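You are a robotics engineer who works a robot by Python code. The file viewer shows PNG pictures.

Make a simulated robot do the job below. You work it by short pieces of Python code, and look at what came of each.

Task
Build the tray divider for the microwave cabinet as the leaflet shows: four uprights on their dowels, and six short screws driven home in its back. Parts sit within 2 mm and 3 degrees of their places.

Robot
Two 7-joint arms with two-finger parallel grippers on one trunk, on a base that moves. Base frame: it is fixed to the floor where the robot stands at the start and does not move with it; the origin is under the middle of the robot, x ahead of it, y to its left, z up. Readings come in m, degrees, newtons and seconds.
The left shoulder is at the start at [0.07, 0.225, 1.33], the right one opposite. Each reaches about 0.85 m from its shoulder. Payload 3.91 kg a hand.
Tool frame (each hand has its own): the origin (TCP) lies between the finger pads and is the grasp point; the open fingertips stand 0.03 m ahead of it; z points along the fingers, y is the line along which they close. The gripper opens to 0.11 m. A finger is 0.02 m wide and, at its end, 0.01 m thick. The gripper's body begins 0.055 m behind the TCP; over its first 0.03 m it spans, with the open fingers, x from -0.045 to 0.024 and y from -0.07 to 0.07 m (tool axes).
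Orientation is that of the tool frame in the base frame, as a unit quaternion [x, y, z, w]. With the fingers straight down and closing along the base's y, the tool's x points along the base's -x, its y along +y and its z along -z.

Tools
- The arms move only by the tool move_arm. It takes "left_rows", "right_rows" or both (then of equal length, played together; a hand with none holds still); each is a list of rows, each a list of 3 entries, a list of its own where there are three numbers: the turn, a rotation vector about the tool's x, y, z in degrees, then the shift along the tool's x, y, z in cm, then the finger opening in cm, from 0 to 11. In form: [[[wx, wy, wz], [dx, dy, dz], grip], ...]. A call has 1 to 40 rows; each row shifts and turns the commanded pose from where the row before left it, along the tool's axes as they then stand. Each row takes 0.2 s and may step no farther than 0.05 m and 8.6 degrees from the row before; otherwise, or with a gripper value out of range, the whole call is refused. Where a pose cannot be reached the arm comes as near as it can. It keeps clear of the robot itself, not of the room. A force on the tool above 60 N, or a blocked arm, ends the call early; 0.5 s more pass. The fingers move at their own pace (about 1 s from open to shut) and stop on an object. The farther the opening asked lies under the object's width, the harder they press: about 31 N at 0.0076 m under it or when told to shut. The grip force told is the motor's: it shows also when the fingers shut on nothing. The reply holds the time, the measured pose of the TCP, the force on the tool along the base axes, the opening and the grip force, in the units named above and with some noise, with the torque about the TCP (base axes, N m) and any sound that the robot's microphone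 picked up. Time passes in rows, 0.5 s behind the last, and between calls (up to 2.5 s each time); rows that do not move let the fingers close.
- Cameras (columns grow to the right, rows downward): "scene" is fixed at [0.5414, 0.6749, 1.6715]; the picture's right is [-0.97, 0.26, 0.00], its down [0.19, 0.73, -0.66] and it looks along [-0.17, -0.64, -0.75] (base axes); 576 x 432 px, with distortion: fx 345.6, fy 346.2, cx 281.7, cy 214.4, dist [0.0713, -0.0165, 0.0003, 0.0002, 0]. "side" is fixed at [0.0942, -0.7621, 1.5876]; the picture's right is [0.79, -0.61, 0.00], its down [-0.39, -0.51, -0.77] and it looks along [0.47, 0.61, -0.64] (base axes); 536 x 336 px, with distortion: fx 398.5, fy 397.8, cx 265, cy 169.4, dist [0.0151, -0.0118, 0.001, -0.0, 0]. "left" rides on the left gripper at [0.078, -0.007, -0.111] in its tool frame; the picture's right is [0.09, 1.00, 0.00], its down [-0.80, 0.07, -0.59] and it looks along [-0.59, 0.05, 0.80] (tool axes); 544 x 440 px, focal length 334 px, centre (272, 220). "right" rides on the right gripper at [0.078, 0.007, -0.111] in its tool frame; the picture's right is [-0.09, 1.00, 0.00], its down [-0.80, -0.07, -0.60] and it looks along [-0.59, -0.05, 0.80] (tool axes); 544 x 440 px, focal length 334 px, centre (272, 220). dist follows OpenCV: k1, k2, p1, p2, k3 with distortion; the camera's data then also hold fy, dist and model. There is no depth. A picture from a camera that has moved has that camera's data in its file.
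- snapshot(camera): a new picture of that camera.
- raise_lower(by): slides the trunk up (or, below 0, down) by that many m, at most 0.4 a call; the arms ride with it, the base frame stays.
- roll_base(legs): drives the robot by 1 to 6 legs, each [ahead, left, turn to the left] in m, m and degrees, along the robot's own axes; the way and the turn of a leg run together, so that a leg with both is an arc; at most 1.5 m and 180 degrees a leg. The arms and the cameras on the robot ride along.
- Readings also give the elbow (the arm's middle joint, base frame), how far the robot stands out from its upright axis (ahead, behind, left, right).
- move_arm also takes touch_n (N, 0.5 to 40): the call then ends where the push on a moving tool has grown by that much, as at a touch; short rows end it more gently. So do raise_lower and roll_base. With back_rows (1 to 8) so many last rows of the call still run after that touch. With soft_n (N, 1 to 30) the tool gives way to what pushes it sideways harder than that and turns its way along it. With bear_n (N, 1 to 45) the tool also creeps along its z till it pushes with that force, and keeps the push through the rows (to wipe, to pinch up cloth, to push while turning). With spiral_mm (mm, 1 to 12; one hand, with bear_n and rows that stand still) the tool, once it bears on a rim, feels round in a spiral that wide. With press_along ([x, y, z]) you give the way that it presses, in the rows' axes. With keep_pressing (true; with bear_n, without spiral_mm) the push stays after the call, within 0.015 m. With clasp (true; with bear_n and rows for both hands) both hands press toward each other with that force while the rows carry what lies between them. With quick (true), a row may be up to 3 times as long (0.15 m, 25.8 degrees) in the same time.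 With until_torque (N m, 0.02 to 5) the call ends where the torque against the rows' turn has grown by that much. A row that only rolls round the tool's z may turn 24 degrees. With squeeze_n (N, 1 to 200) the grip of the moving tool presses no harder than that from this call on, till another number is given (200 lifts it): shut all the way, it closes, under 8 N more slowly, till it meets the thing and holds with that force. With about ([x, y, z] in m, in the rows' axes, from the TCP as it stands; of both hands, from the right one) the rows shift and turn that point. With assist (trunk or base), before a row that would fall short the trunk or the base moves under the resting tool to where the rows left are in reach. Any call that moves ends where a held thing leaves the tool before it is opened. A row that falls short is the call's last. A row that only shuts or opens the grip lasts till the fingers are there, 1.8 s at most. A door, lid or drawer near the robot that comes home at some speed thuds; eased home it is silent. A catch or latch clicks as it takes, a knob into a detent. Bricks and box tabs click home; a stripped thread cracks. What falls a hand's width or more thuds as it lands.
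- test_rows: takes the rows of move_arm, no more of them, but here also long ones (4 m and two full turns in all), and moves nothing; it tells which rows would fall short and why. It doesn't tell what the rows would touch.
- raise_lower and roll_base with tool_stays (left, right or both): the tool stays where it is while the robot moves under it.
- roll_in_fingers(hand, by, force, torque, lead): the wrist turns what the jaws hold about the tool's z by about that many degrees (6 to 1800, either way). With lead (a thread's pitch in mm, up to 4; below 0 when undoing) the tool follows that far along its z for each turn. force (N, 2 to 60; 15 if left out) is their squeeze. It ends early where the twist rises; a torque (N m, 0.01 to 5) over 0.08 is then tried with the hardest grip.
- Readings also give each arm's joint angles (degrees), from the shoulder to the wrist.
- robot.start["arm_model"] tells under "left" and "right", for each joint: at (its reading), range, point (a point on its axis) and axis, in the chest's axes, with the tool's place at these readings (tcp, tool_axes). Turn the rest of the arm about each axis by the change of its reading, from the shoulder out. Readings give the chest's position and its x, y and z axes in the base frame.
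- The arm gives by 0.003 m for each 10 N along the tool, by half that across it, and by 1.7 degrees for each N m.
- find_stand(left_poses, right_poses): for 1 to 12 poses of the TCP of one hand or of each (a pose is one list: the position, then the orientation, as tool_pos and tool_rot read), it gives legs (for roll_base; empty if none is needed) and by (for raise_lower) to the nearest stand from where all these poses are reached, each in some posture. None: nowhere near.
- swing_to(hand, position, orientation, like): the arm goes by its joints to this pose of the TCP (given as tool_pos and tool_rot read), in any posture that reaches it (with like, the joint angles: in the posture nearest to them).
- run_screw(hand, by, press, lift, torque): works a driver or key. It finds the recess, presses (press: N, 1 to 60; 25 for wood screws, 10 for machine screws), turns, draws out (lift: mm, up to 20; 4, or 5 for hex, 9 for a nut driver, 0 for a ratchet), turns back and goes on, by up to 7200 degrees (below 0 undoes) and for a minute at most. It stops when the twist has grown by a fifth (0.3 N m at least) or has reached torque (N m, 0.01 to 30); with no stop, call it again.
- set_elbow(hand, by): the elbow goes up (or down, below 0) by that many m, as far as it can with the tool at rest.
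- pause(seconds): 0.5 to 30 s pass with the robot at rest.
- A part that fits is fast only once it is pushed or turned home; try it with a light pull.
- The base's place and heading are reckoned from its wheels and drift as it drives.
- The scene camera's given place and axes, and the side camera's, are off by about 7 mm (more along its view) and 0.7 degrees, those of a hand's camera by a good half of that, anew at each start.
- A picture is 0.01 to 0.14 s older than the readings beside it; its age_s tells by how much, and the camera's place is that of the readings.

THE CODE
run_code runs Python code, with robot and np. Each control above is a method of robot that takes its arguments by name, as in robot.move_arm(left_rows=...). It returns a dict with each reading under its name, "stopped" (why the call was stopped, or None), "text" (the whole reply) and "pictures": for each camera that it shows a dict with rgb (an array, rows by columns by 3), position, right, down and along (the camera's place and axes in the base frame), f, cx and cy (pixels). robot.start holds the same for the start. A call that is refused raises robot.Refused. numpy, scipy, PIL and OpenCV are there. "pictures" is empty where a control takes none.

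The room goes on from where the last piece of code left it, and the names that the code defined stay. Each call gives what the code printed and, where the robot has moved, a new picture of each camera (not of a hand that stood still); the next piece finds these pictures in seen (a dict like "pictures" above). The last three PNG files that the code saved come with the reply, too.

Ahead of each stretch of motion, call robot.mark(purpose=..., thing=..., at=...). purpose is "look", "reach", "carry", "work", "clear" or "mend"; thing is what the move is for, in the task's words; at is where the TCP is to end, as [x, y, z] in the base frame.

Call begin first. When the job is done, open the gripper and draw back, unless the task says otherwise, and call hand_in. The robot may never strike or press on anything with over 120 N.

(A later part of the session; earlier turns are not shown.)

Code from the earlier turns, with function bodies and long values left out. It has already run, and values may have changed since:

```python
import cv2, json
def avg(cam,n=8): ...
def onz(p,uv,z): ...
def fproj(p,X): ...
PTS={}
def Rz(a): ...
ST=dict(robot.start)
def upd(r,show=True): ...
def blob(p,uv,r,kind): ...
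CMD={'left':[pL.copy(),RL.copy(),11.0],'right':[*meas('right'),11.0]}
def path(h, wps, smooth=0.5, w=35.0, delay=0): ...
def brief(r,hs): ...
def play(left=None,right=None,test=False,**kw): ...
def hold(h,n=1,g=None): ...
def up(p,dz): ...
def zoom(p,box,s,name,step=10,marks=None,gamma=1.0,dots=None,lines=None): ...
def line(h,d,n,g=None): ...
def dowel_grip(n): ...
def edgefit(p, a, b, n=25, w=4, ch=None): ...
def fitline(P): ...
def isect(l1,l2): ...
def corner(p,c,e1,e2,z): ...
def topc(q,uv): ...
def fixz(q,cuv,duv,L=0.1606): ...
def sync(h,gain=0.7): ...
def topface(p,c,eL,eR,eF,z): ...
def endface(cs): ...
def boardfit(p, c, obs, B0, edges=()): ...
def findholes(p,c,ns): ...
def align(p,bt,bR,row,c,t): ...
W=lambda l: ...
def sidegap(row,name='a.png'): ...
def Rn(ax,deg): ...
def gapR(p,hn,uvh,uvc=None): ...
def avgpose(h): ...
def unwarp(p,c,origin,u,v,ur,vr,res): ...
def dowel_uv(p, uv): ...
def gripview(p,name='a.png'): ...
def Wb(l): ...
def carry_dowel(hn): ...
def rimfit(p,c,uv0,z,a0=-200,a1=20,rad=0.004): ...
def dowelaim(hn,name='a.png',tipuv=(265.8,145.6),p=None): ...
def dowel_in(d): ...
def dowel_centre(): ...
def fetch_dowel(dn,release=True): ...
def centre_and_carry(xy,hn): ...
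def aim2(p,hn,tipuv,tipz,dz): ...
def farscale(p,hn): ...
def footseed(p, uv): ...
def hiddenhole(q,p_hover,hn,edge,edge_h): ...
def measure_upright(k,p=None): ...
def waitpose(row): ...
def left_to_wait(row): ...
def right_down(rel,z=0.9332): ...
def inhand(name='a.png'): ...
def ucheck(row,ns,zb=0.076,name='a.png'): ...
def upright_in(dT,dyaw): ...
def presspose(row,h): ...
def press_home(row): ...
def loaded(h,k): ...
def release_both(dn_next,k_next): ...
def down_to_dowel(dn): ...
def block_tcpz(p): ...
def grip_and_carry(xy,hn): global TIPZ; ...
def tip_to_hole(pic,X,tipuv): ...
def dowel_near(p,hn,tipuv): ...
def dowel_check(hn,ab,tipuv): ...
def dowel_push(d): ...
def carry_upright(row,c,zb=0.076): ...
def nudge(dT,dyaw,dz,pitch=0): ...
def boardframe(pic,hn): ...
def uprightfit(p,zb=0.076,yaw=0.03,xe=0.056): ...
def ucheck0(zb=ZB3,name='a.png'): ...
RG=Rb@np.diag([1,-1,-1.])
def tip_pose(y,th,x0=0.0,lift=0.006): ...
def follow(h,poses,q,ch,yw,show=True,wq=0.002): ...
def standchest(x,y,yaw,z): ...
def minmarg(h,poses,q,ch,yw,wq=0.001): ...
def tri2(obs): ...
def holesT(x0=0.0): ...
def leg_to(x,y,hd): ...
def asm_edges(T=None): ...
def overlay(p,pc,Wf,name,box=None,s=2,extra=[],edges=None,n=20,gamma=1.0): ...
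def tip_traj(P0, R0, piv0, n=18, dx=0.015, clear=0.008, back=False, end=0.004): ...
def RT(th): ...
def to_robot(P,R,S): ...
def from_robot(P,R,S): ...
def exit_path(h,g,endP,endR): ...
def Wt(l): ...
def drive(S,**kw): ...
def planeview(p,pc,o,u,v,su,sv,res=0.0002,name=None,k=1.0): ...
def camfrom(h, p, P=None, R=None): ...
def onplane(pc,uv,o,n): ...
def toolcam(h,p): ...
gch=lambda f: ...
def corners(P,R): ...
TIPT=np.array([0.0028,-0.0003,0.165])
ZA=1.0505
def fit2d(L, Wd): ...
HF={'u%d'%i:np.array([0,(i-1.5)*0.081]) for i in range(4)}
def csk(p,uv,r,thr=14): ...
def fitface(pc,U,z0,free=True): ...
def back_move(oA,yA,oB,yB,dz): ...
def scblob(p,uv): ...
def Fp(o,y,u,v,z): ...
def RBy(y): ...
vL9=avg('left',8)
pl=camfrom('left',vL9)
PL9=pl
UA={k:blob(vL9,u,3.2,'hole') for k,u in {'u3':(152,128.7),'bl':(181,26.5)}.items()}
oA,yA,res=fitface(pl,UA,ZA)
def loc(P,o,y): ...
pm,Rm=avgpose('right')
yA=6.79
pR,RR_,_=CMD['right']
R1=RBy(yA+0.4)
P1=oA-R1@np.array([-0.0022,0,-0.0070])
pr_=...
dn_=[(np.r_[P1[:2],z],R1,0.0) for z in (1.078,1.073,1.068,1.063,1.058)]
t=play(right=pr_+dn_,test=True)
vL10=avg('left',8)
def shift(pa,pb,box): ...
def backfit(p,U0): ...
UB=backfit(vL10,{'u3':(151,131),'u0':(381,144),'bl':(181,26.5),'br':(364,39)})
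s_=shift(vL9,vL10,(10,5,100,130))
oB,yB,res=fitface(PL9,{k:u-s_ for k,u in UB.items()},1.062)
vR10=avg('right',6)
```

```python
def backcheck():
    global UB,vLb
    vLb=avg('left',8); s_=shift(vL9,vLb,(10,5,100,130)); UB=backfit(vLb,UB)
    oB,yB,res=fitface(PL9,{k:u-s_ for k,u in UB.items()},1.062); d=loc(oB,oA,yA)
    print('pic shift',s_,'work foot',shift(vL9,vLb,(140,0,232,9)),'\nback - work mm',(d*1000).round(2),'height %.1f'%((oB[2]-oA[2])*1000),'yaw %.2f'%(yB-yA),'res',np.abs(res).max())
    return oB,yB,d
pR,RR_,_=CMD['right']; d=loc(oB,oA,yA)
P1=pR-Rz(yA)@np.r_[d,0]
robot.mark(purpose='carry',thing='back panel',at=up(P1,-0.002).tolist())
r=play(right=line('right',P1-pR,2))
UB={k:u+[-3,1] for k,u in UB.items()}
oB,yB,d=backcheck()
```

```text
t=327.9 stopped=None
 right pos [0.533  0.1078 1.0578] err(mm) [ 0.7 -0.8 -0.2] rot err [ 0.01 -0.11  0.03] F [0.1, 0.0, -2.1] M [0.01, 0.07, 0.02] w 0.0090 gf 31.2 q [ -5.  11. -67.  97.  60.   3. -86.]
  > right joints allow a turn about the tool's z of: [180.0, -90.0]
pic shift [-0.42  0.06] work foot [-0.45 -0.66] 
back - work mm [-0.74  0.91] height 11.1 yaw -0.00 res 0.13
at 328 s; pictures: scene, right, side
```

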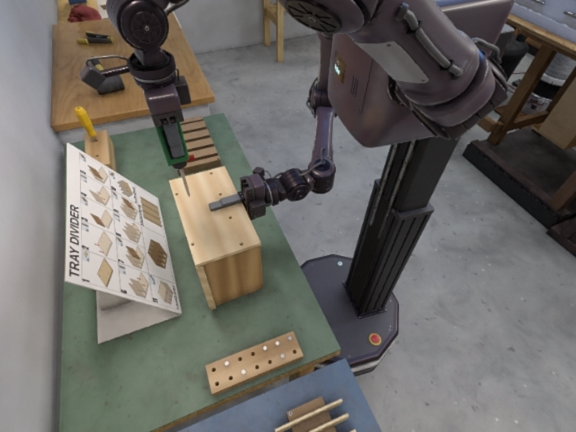

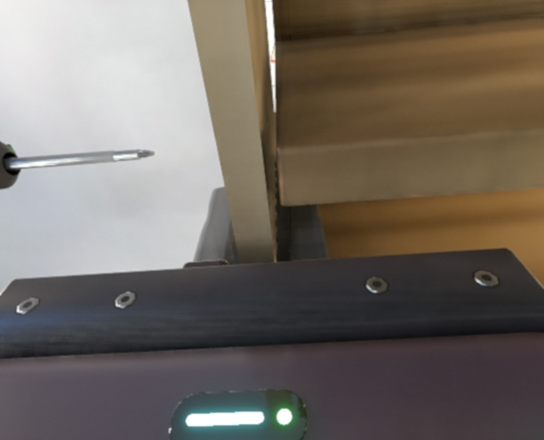

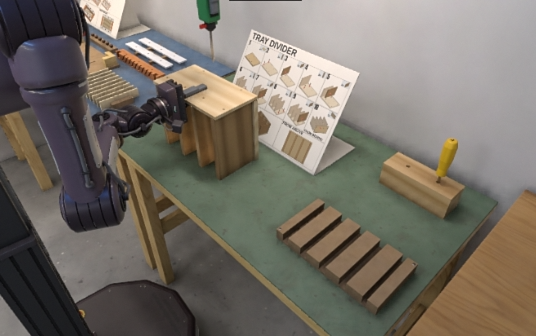

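```python
pR,RR_,_=CMD['right']
P1=pR-Rz(yA)@np.r_[d*0.4,0]+[0,0,-0.003]
r=play(right=line('right',P1-pR,3))
oB,yB,d=backcheck(); vR10=avg('right',6); zoom(vR10,(230,0,340,265),4,'c.png'); zoom(vLb,(110,0,240,45),10,'a.png',marks=[UB['bl']]); zoom(vLb,(330,5,440,55),12,'b.png',marks=[UB['br']]);
```

```text
t=328.7 stopped=None
 right pos [0.533  0.1075 1.0543] err(mm) [ 0.4 -0.8 -0.7] rot err [ 0.01 -0.11  0.03] F [-1.1, -0.5, 0.0] M [-0.1, 0.12, -0.01] w 0.0090 gf 31.2 q [ -5.  11. -67.  97.  60.   3. -86.]
  > right joints allow a turn about the tool's z of: [180.0, -90.0]
pic shift [-0.47  0.04] work foot [-0.41 -0.44] 
back - work mm [-0.2   0.85] height 8.4 yaw -0.01 res 0.17
at 329 s; pictures: scene, side, c.png, a.png, b.png
```

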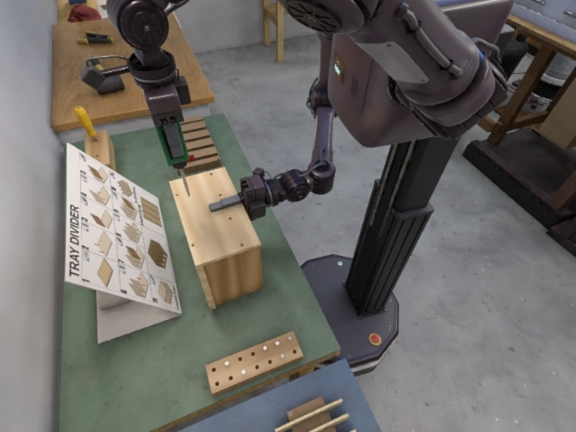

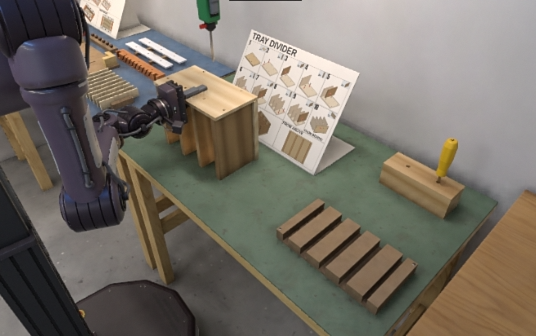

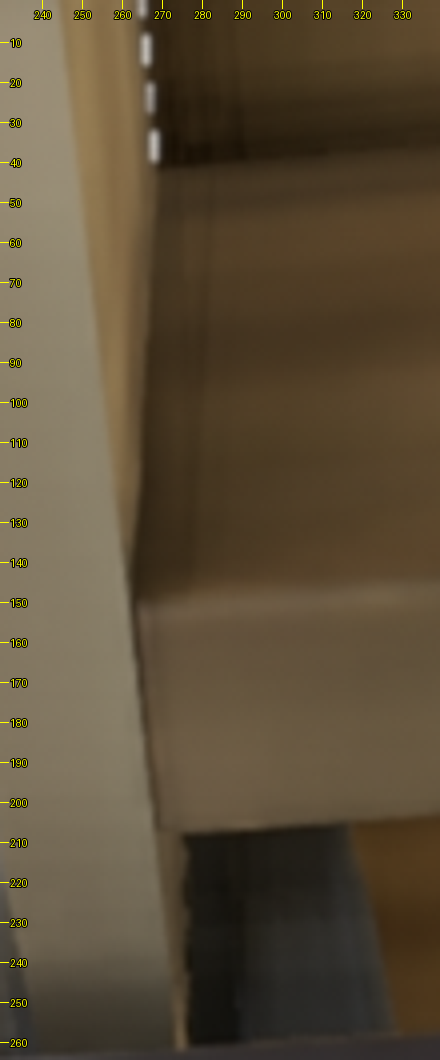

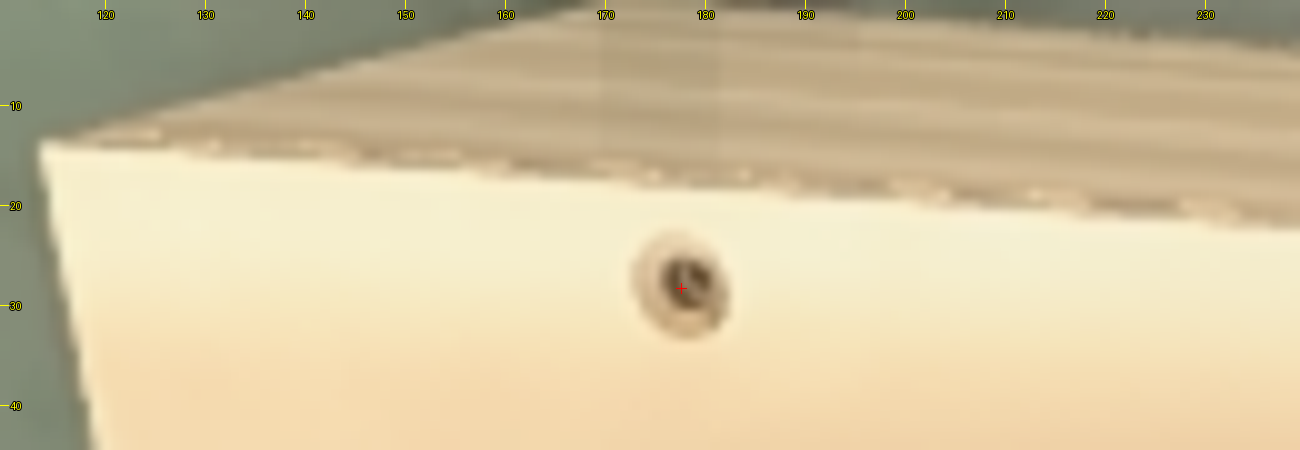

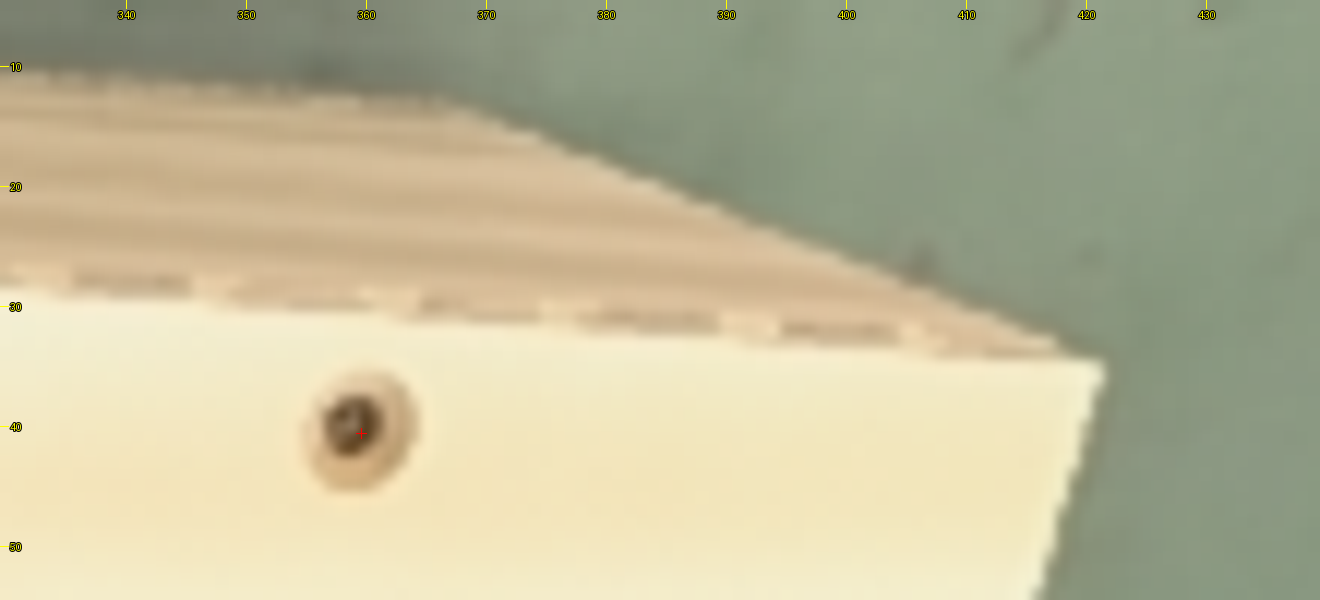

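```python
pR,RR_,_=CMD['right']
P1=pR-Rz(yA)@np.r_[d*1.0,0]
r=play(right=line('right',P1-pR,2))
oB,yB,d=backcheck()
```

```text
t=329.2 stopped=None
 right pos [0.533  0.1075 1.0542] err(mm) [ 0.1  0.  -0.8] rot err [-0.11 -0.01  0.03] F [-0.5, 0.1, -0.8] M [-0.03, 0.14, 0.01] w 0.0090 gf 31.0 q [ -5.  11. -67.  97.  60.   3. -86.]
  > right joints allow a turn about the tool's z of: [180.0, -90.0]
pic shift [-0.52  0.01] work foot [-0.52 -0.26] 
back - work mm [-0.18  1.05] height 8.3 yaw -0.01 res 0.18
at 329 s; pictures: scene, side
```

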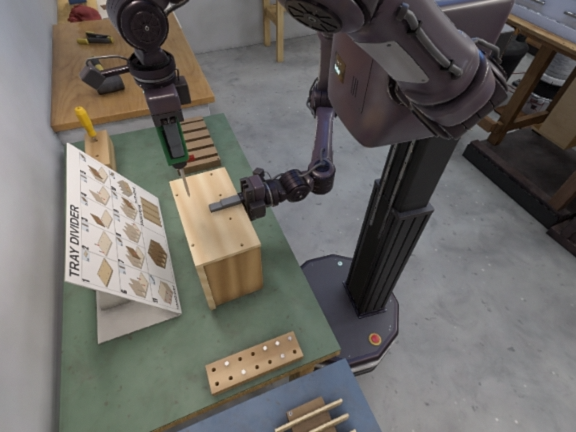

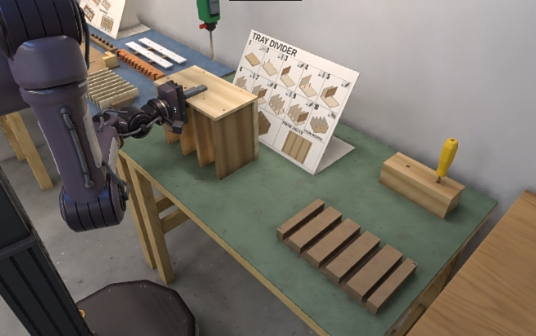

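```python
r=play(right=line('right',-Rz(yA)@np.r_[-0.0001,0.0009,0],2))
oB,yB,d=backcheck()
```

```text
t=329.9 stopped=None
 right pos [0.5336 0.1062 1.0544] err(mm) [ 0.5 -0.4 -0.6] rot err [-0.11 -0.01  0.03] F [-1.0, 0.8, -0.5] M [-0.04, 0.11, -0.03] w 0.0090 gf 30.4 q [ -5.  11. -67.  97.  60.   3. -86.]
  > right joints allow a turn about the tool's z of: [180.0, -90.0]
pic shift [-0.4   0.08] work foot [-0.51 -0.42] 
back - work mm [-0.41 -0.36] height 8.3 yaw -0.01 res 0.14
at 330 s; pictures: scene, side
```

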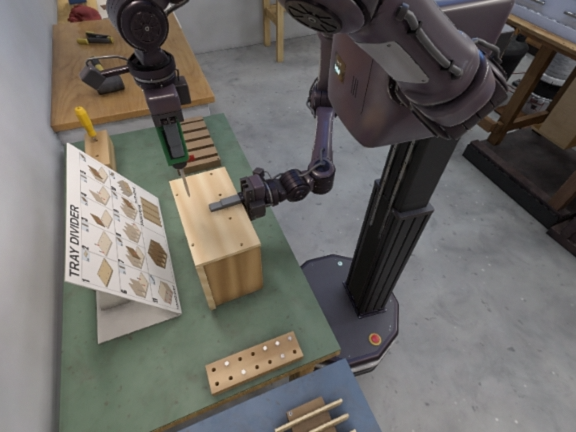

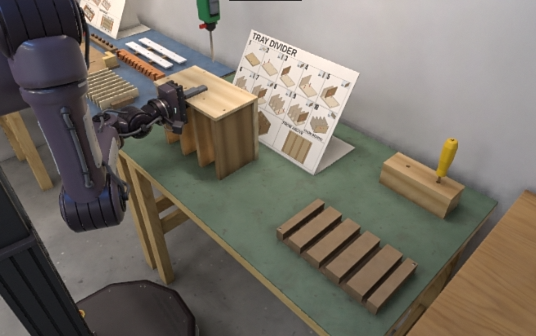

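```python
robot.mark(purpose='work',thing='back panel',at=CMD['right'][0].tolist())
r=play(right=hold('right',4),bear_n=12,keep_pressing=True,press_along=(CMD['right'][1].T@[0,0,-1.]).round(4).tolist())
oB,yB,d=backcheck(); vR10=avg('right',6); zoom(vR10,(230,0,340,265),4,'c.png')
zoom(vLb,(20,0,110,125),8,'a.png')
```

```text
t=330.9 stopped=None
 right pos [0.5334 0.1061 1.0543] err(mm) [ 0.3 -0.5 -0.7] rot err [0.11 0.01 0.03] F [-1.6, -0.1, 8.4] M [-0.1, 0.3, -0.06] w 0.0090 gf 31.1 q [ -5.  11. -67.  97.  60.   3. -86.]
  > right joints allow a turn about the tool's z of: [170.0, -100.0]
pic shift [-0.73 -0.49] work foot [-0.5  -0.75] 
back - work mm [-0.26 -0.36] height 8.8 yaw -0.03 res 0.17
at 331 s; pictures: scene, side, c.png, a.png
```

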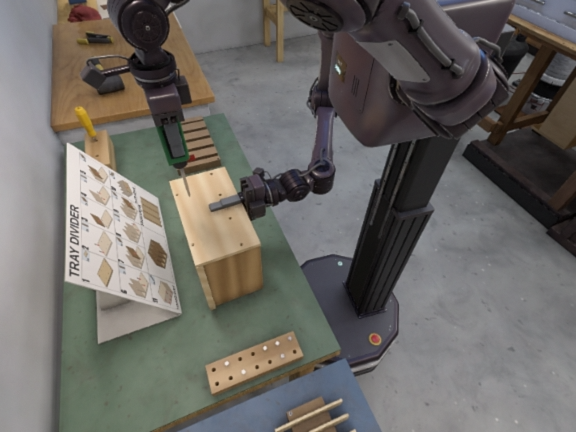

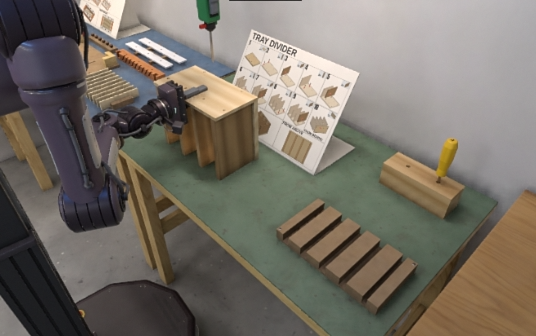

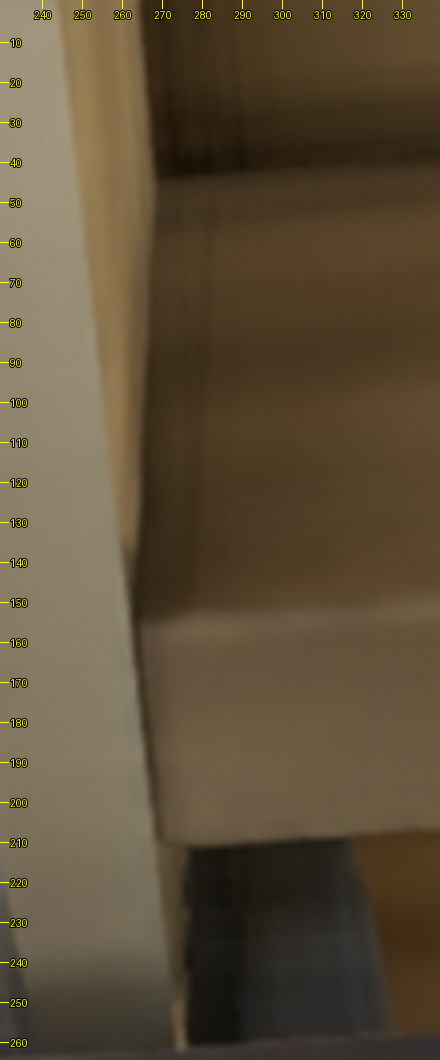

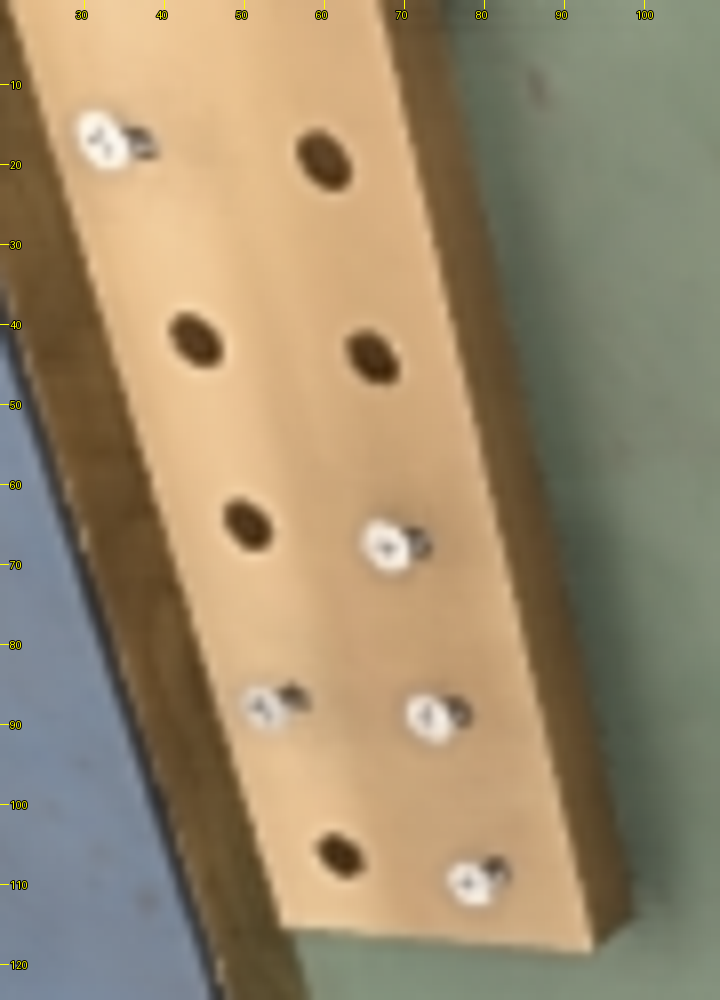

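```python
pl=camfrom('left',vLb); ZH=0.8807
SC={}
for k,u in {'s_l4':(32.7,17),'s_r2':(68,67.7),'s_l1':(52.7,88),'s_r1':(73.2,89),'s_r0':(78.3,109.8)}.items():
    SC[k]=onz(pl,u,ZH); print(k,SC[k],SC[k]-PTS[k])
off=np.mean([SC[k]-PTS[k] for k in SC],0); SC['s_r5']=PTS['s_r5']+off; SC['s_r5'][2]=ZH
oK=np.r_[oB[:2],1.0595]; yK=yB
def hole(k): return Fp(oK,yK,*HF[k],1.0595)
def tcp_for(X,h,tip=None): return X-RG@(TIPT if tip is None else tip)+[0,0,h]
def to_screw(k,h=0.018,test=False):
    p0=CMD['left'][0]; P=tcp_for(SC[k],h); zt=1.0595+0.165+0.028
    f=np.clip((0.315-p0[1])/(P[1]-p0[1]),0,1); a=p0+(P-p0)*f; a[2]=zt
    wps=([(np.r_[p0[:2],zt],RG,0.0,0.10)] if p0[2]<zt-0.005 else [])+[(a,RG,0.0,0.2),(np.r_[P[:2],P[2]+0.07],RG,0.0,0.2),(P,RG,0.0,0.12)]
    ps=path('left',wps,smooth=0.6)
    t=play(left=ps,test=True)
    if 'every row' in t['text'] and not test:
        robot.mark(purpose='reach',thing='screw',at=tcp_for(SC[k],0).tolist())
        return play(left=ps)
r=to_screw('s_r2')
vS=avg('left',6); zoom(vS,(225,30,315,110),10,'a.png',step=5)
print(ST['right_tool_pos'],ST['right_wrist_force'])
```

```text
s_l4 [0.5647 0.4271 0.8807] [ 0.0097  0.0038 -0.0002]
s_r2 [0.5078 0.3925 0.8807] [ 0.0093  0.005  -0.    ]
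s_l1 [0.4746 0.4196 0.8807] [ 0.0087  0.0052 -0.    ]
s_r1 [0.4784 0.3901 0.8807] [0.0099 0.0055 0.0001]
s_r0 [0.4476 0.3876 0.8807] [ 0.0087  0.0061 -0.    ]
15 rows; every row is in reach
t=334.9 stopped=None
 left pos [0.5038 0.3943 1.0632] err(mm) [-1.3  2.4 -0.5] rot err [-0.01  0.11 -0.18] F [0.1, -0.2, -4.6] M [0.0, 0.02, 0.0] w 0.0420 gf 30.9 q [ 108.   67. -127.  115.  -69.   -2.  -39.]
  > left joints allow a turn about the tool's z of: [130.0, -210.0]
[0.5335, 0.1063, 1.0543] [-1.2, -1.4, 9.0]
at 335 s; pictures: scene, left, side, a.png
```

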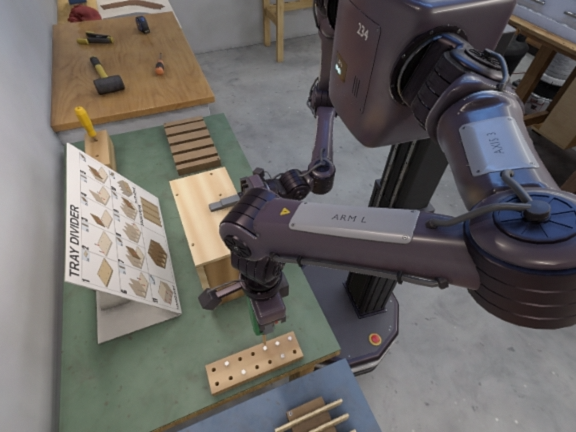

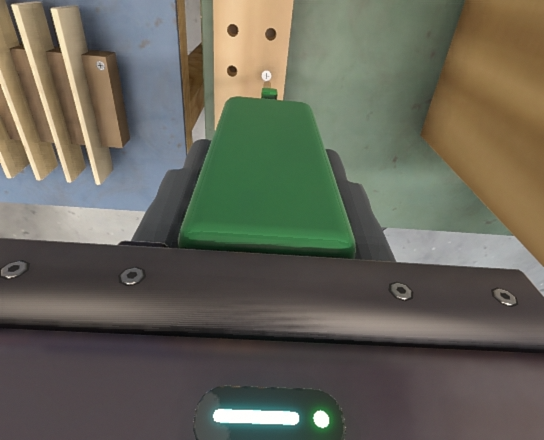

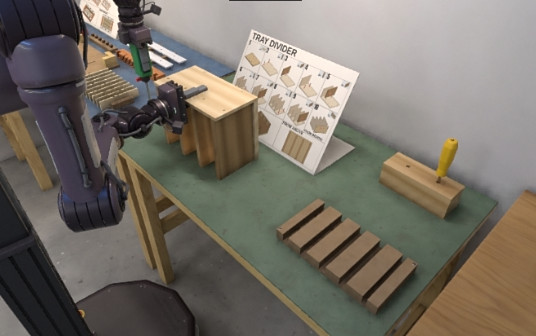

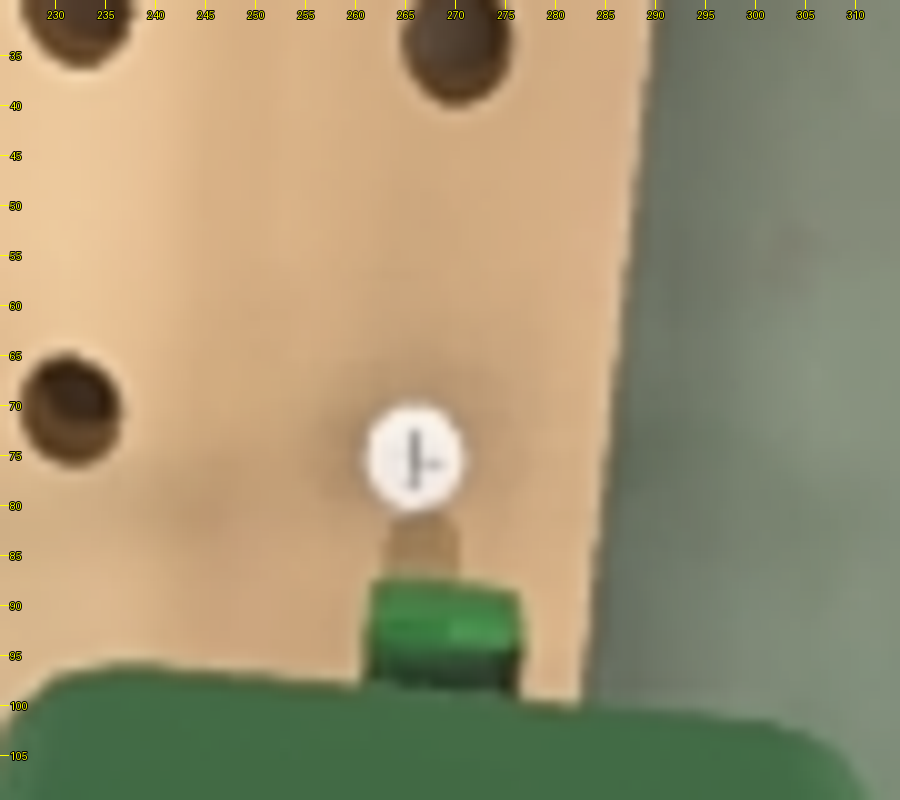

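```python
TIPT=np.array([0.0025,-0.0002,0.165])
def head_offset(p,show=None):
    t=toolcam('left',p); pm,Rm=avgpose('left'); zt=pm[2]-ZH
    g=fproj(t,np.r_[TIPT[:2],zt]); f=p['f32']; w=f[int(g[1])-12:int(g[1])+8,int(g[0])-12:int(g[0])+13,2]
    from scipy.ndimage import uniform_filter
    m=uniform_filter(w,7); i,j=np.unravel_index(np.argmax(m),m.shape); u0=np.array([int(g[0])-12+j,int(g[1])-12+i],float)
    u=blob(p,u0,6.3,'screw'); X=onz(t,u,zt); d=X-TIPT; dW=Rm@d
    if show: zoom(p,(235,45,300,100),12,show,step=5,marks=[u],dots=[g])
    print('head px',u.round(1),'head - tip (tool mm)',(d*1000).round(2),'world',(dW*1000).round(2)); return dW
dW=head_offset(vS,'a.png')
def pick(dW,h=0.006):
    P=CMD['left'][0]+dW+[0,0,h]
    r=play(left=line('left',P-CMD['left'][0],2))
    robot.mark(purpose='work',thing='screw',at=up(P,0.012).tolist())
    r=upd(robot.run_screw(hand='left',by=360,press=6,lift=20),False); brief(r,['left','right']); return r
r=pick(dW)
vS2=avg('left',6); zoom(vS2,(225,30,315,110),10,'b.png',step=5); sd=avg('side',4); sc=avg('scene',4); zoom(sc,(225,300,305,380),10,'c.png')
```

```text
head px [266.   75.3] head - tip (tool mm) [ 0.17 -0.49 17.1 ] world [  0.11   0.5  -17.1 ]
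t=335.6 stopped=None
 left pos [0.5049 0.3925 1.0515] err(mm) [-0.3  0.1 -1.1] rot err [ 0.1   0.23 -0.18] F [0.3, 0.5, -3.9] M [0.01, -0.01, -0.02] w 0.0420 gf 30.9 q [ 106.   67. -126.  114.  -68.   -3.  -40.]
  > left joints allow a turn about the tool's z of: [130.0, -210.0]
t=361.2 stopped=None
 left pos [0.5063 0.3917 1.0639] err(mm) [ 1.1 -0.7 11.3] rot err [-0.21 -0.47 -0.06] F [0.1, 0.1, -2.4] M [-0.02, 0.0, 0.03] w 0.0420 gf 31.0 q [ 106.   68. -124.  116.  -70.   -3.  -39.]
 right pos [0.5352 0.106  1.0541] err(mm) [ 1.8 -0.1 -0.2] rot err [-0.11 -0.01  0.11] F [1.0, 0.2, 10.8] M [-0.13, 0.15, -0.35] w 0.0090 gf 31.0 q [ -5.  11. -67.  97.  60.   3. -86.]
  > turned: 0.0
at 361 s; pictures: scene, side, a.png, b.png, c.png
```

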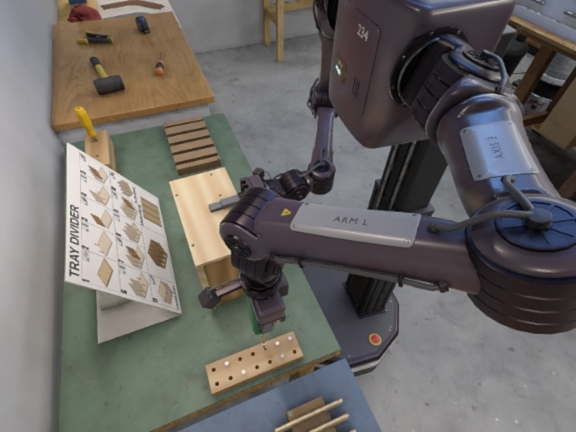

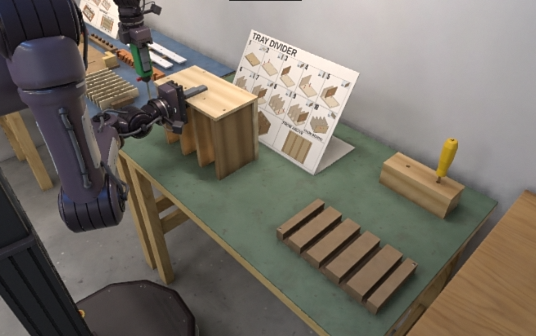

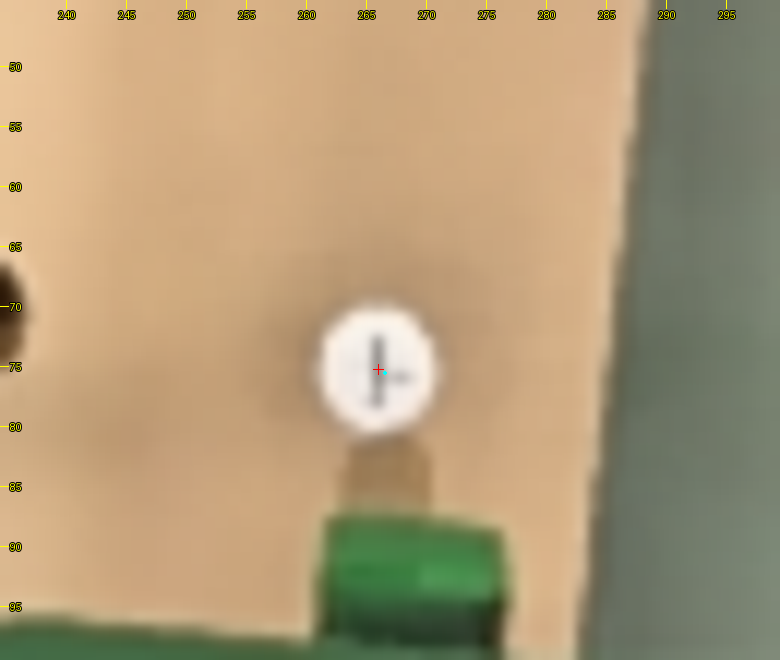

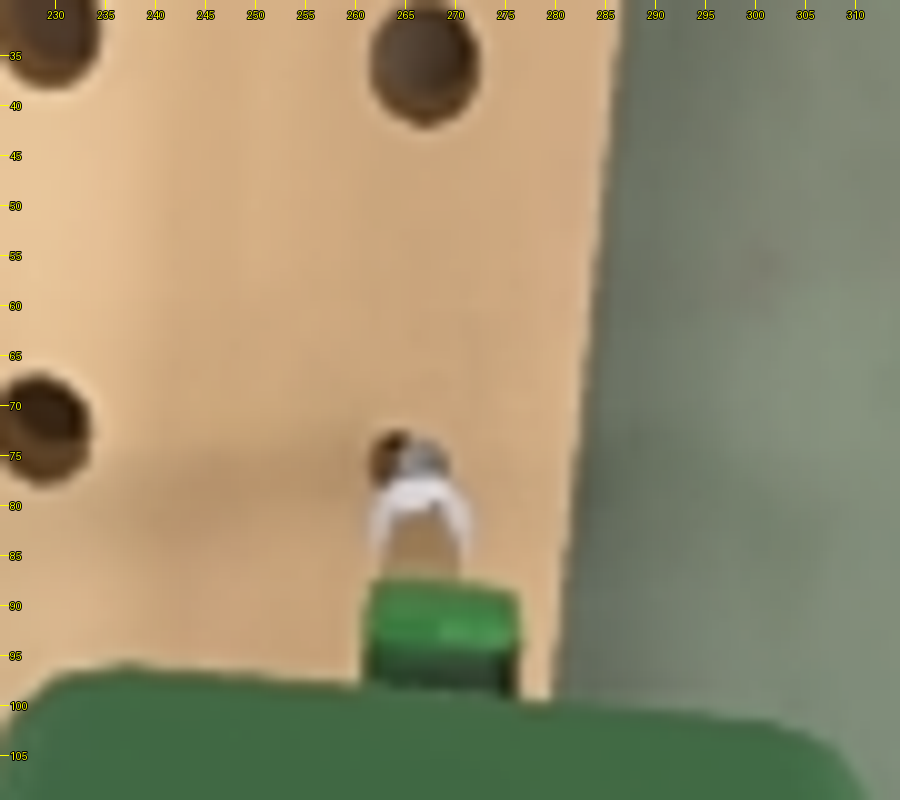

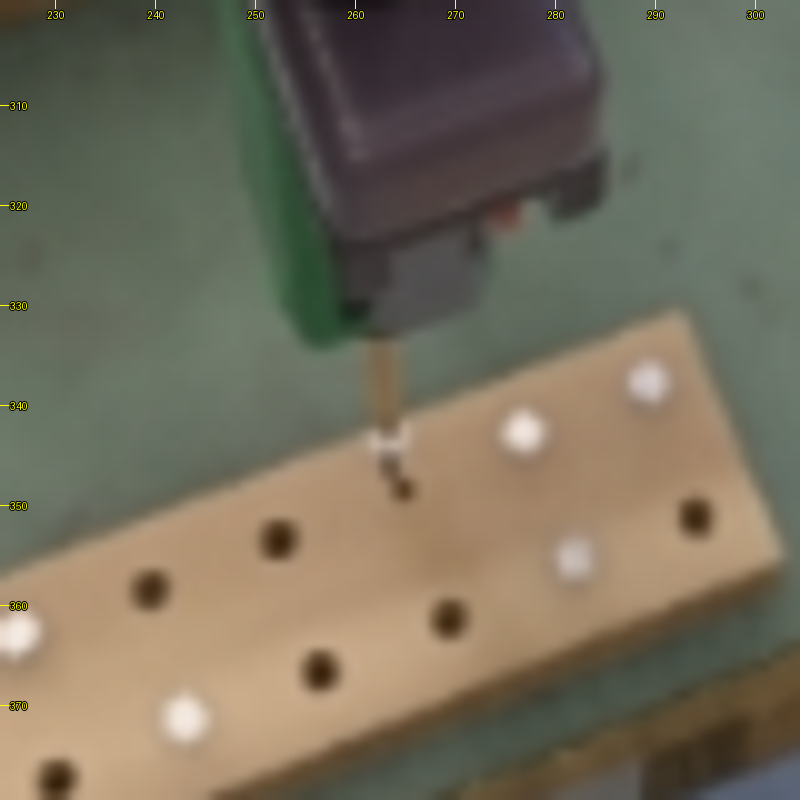

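```python
CMD['left'][:2]=avgpose('left')
STIP=np.array([0.0025,-0.0002,0.184])
def to_hole(k,h=0.022):
    p0=CMD['left'][0]; P=tcp_for(hole(k),h,STIP); zt=P[2]+0.012
    f=np.clip((0.31-p0[1])/(P[1]-p0[1]),0,1); a=p0+(P-p0)*f; a[2]=zt
    ps=path('left',[(up(p0,0.02),RG,0.0,0.07),(np.r_[p0[:2]+(a-p0)[:2]*0.3,zt-0.06],RG,0.0,0.18),(a,RG,0.0,0.18),(P,RG,0.0,0.16)],smooth=0.7)
    t=play(left=ps,test=True)
    if 'every row' in t['text']:
        robot.mark(purpose='carry',thing='screw',at=up(P,-h).tolist())
        return play(left=ps)
r=to_hole('br')
vH=avg('left',8); vRH=avg('right',6); sd=avg('side',6)
zoom(vH,(0,0,544,260),2.5,'a.png',step=20); zoom(vRH,(0,0,300,130),4,'b.png'); zoom(sd,(195,30,275,120),10,'c.png')
print(ST['right_tool_pos'],ST['right_wrist_force'],ST['right_moment'])
```

```text
21 rows; every row is in reach
t=366.6 stopped=None
 left pos [0.6289 0.0386 1.2657] err(mm) [-1.4  1.1  0.2] rot err [-0.01  0.11 -0.18] F [0.6, -0.6, -2.7] M [0.02, 0.0, -0.01] w 0.0420 gf 31.1 q [ 125.   -4. -119.   71.  -72.   43.  -12.]
  > left joints allow a turn about the tool's z of: [190.0, -190.0]
[0.5341, 0.1052, 1.0539] [1.6, 1.7, 8.2] [0.12, -0.29, -0.1]
at 367 s; pictures: scene, left, side, a.png, b.png, c.png
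```

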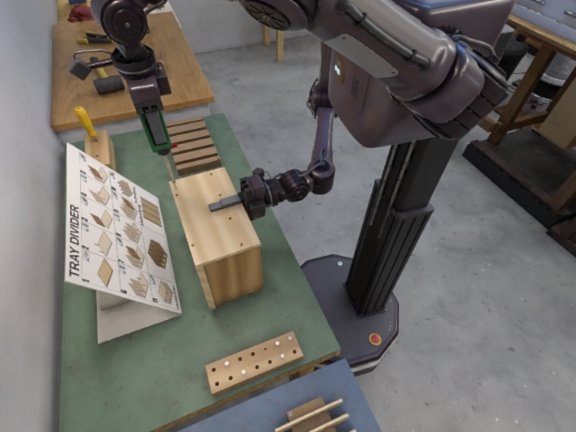

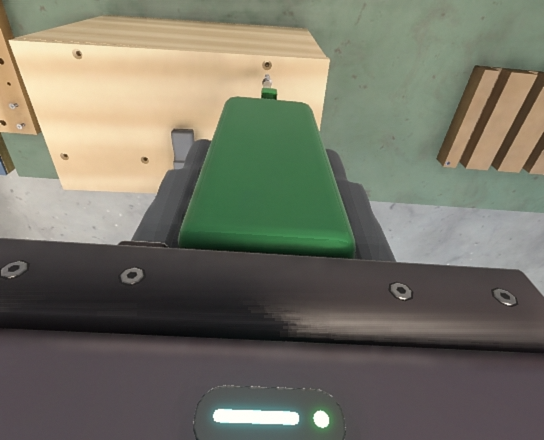

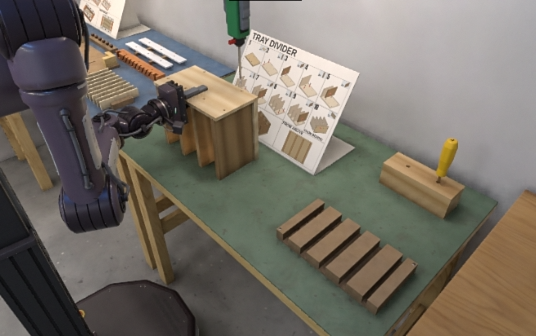

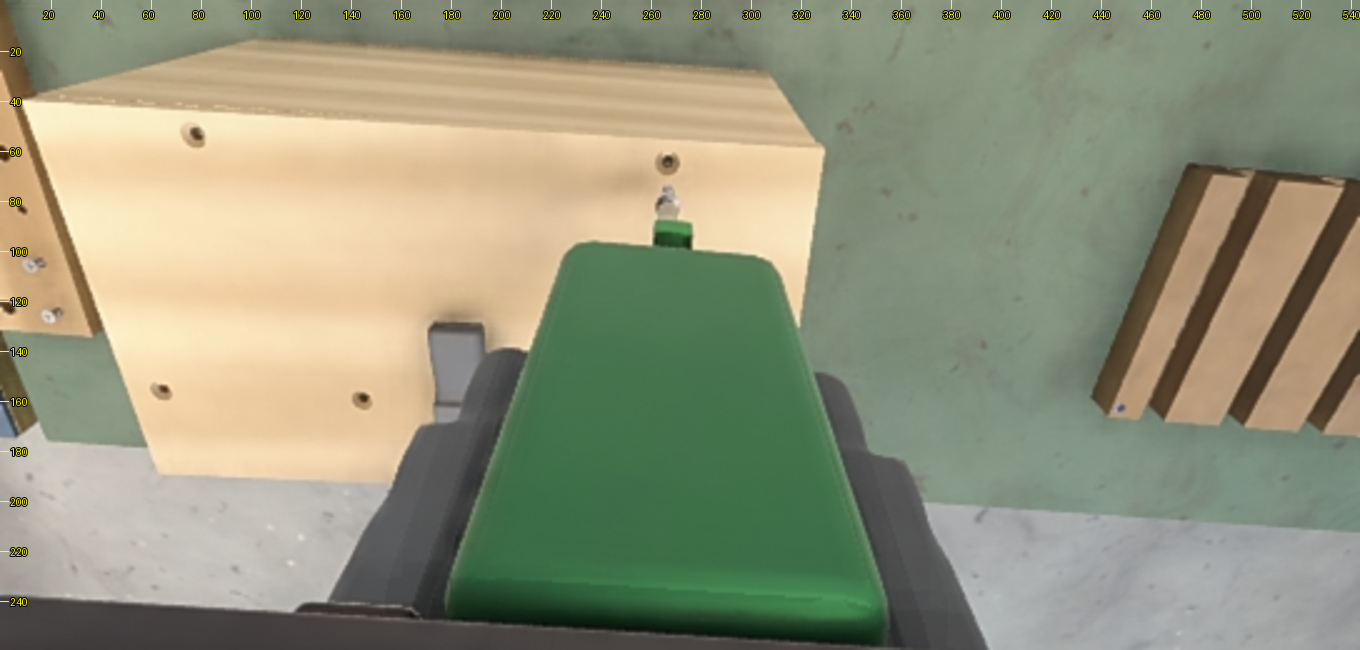

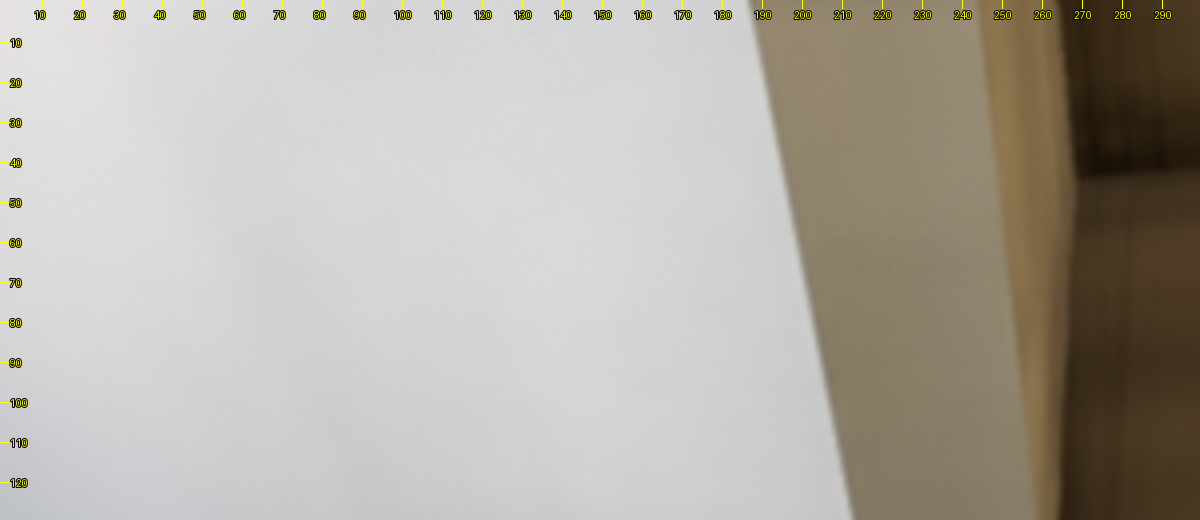

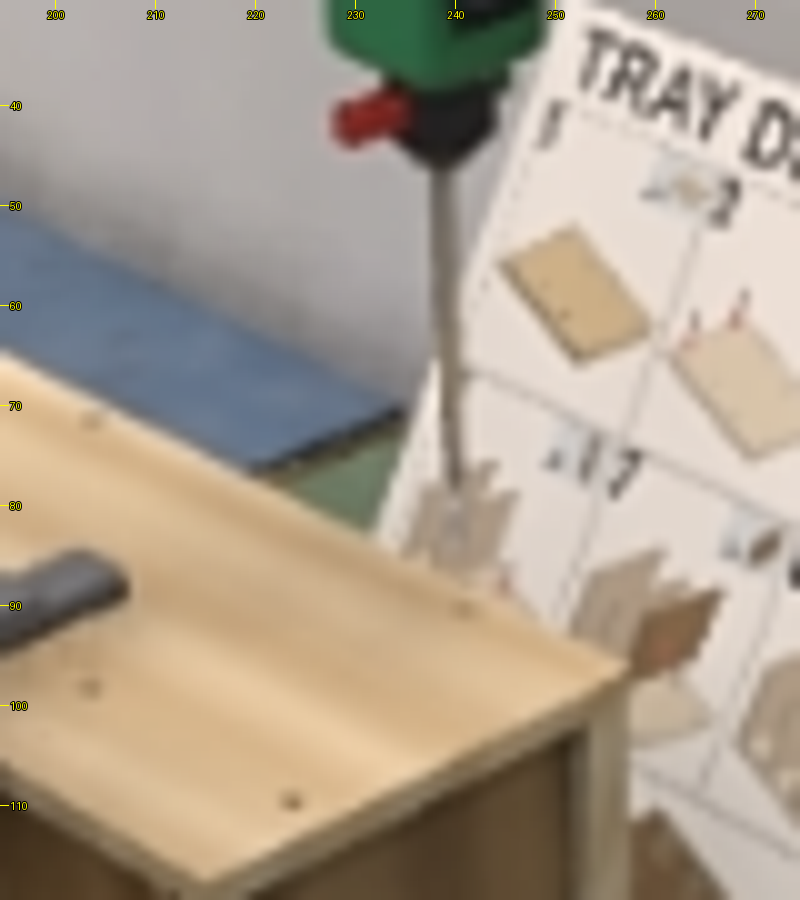

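```python
def creep(p):
    out=[]
    for a,b_ in [((275,43),(335,39)),((275,153.5),(335,150)),((280,210.5),(335,207))]:
        E0=edgefit(vR10,a,b_,n=15,w=5); E1=edgefit(p,a,b_,n=15,w=5); out.append(round((E1-E0)[:,1].mean(),2))
    return out
print('work edges in right picture moved by px',creep(vRH))
def hole_offset(p,k,show=None,tip=None):
    tip=STIP if tip is None else tip
    pm,Rm=avgpose('left'); pc=camfrom('left',p,pm,Rm); U={}
    for kk in HF:
        g=fproj(pc,hole(kk))
        hid=(g[1]>88 and 222-(g[1]-96)*0.3-(25 if g[1]>132 else 0)-(25 if g[1]>162 else 0)<g[0]+8 and g[0]-8<312+(g[1]-100)*0.33+(22 if g[1]>142 else 0)+(20 if g[1]>172 else 0))
        if kk in DONE or hid or g[1]<9 or g[1]>225 or g[0]<10 or g[0]>533: continue
        U[kk]=csk(p,g,6.0 if kk==k else 7)
    if len(U)>=3:
        o,y,res=fitface(pc,U,1.0595); zf=o[2]; X=Fp(o,y,*HF[k],zf); print('fit',list(U),o,'yaw %.2f'%y,'res',np.abs(res).max(),'fit hole',X)
    else: zf=1.0595
    X=onz(pc,U[k],zf); dW=X-(pm+Rm@tip); print('hole',X,'hole - tip mm',(dW*1000).round(2))
    if show: zoom(p,(235,45,300,100),14,show,step=5,marks=[U[k]],dots=[fproj(toolcam('left',p),tip)])
    return dW
DONE=[]
dW=hole_offset(vH,'br','a.png')
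zoom(vH,(250,30,340,80),12,'b.png');zoom(vH,(0,20,110,70),11,'c.png')
```

```text
work edges in right picture moved by px [np.float64(-0.58), np.float64(1.59), np.float64(2.06)]
fit ['u2', 'u3', 'bl', 'br'] [0.5283 0.108  1.0592] yaw 6.87 res 0.22 fit hole [0.6348 0.0392 1.0592]
hole [0.6348 0.0392 1.0592] hole - tip mm [  2.65   0.7  -22.85]
at 367 s; pictures: a.png, b.png, c.png
```

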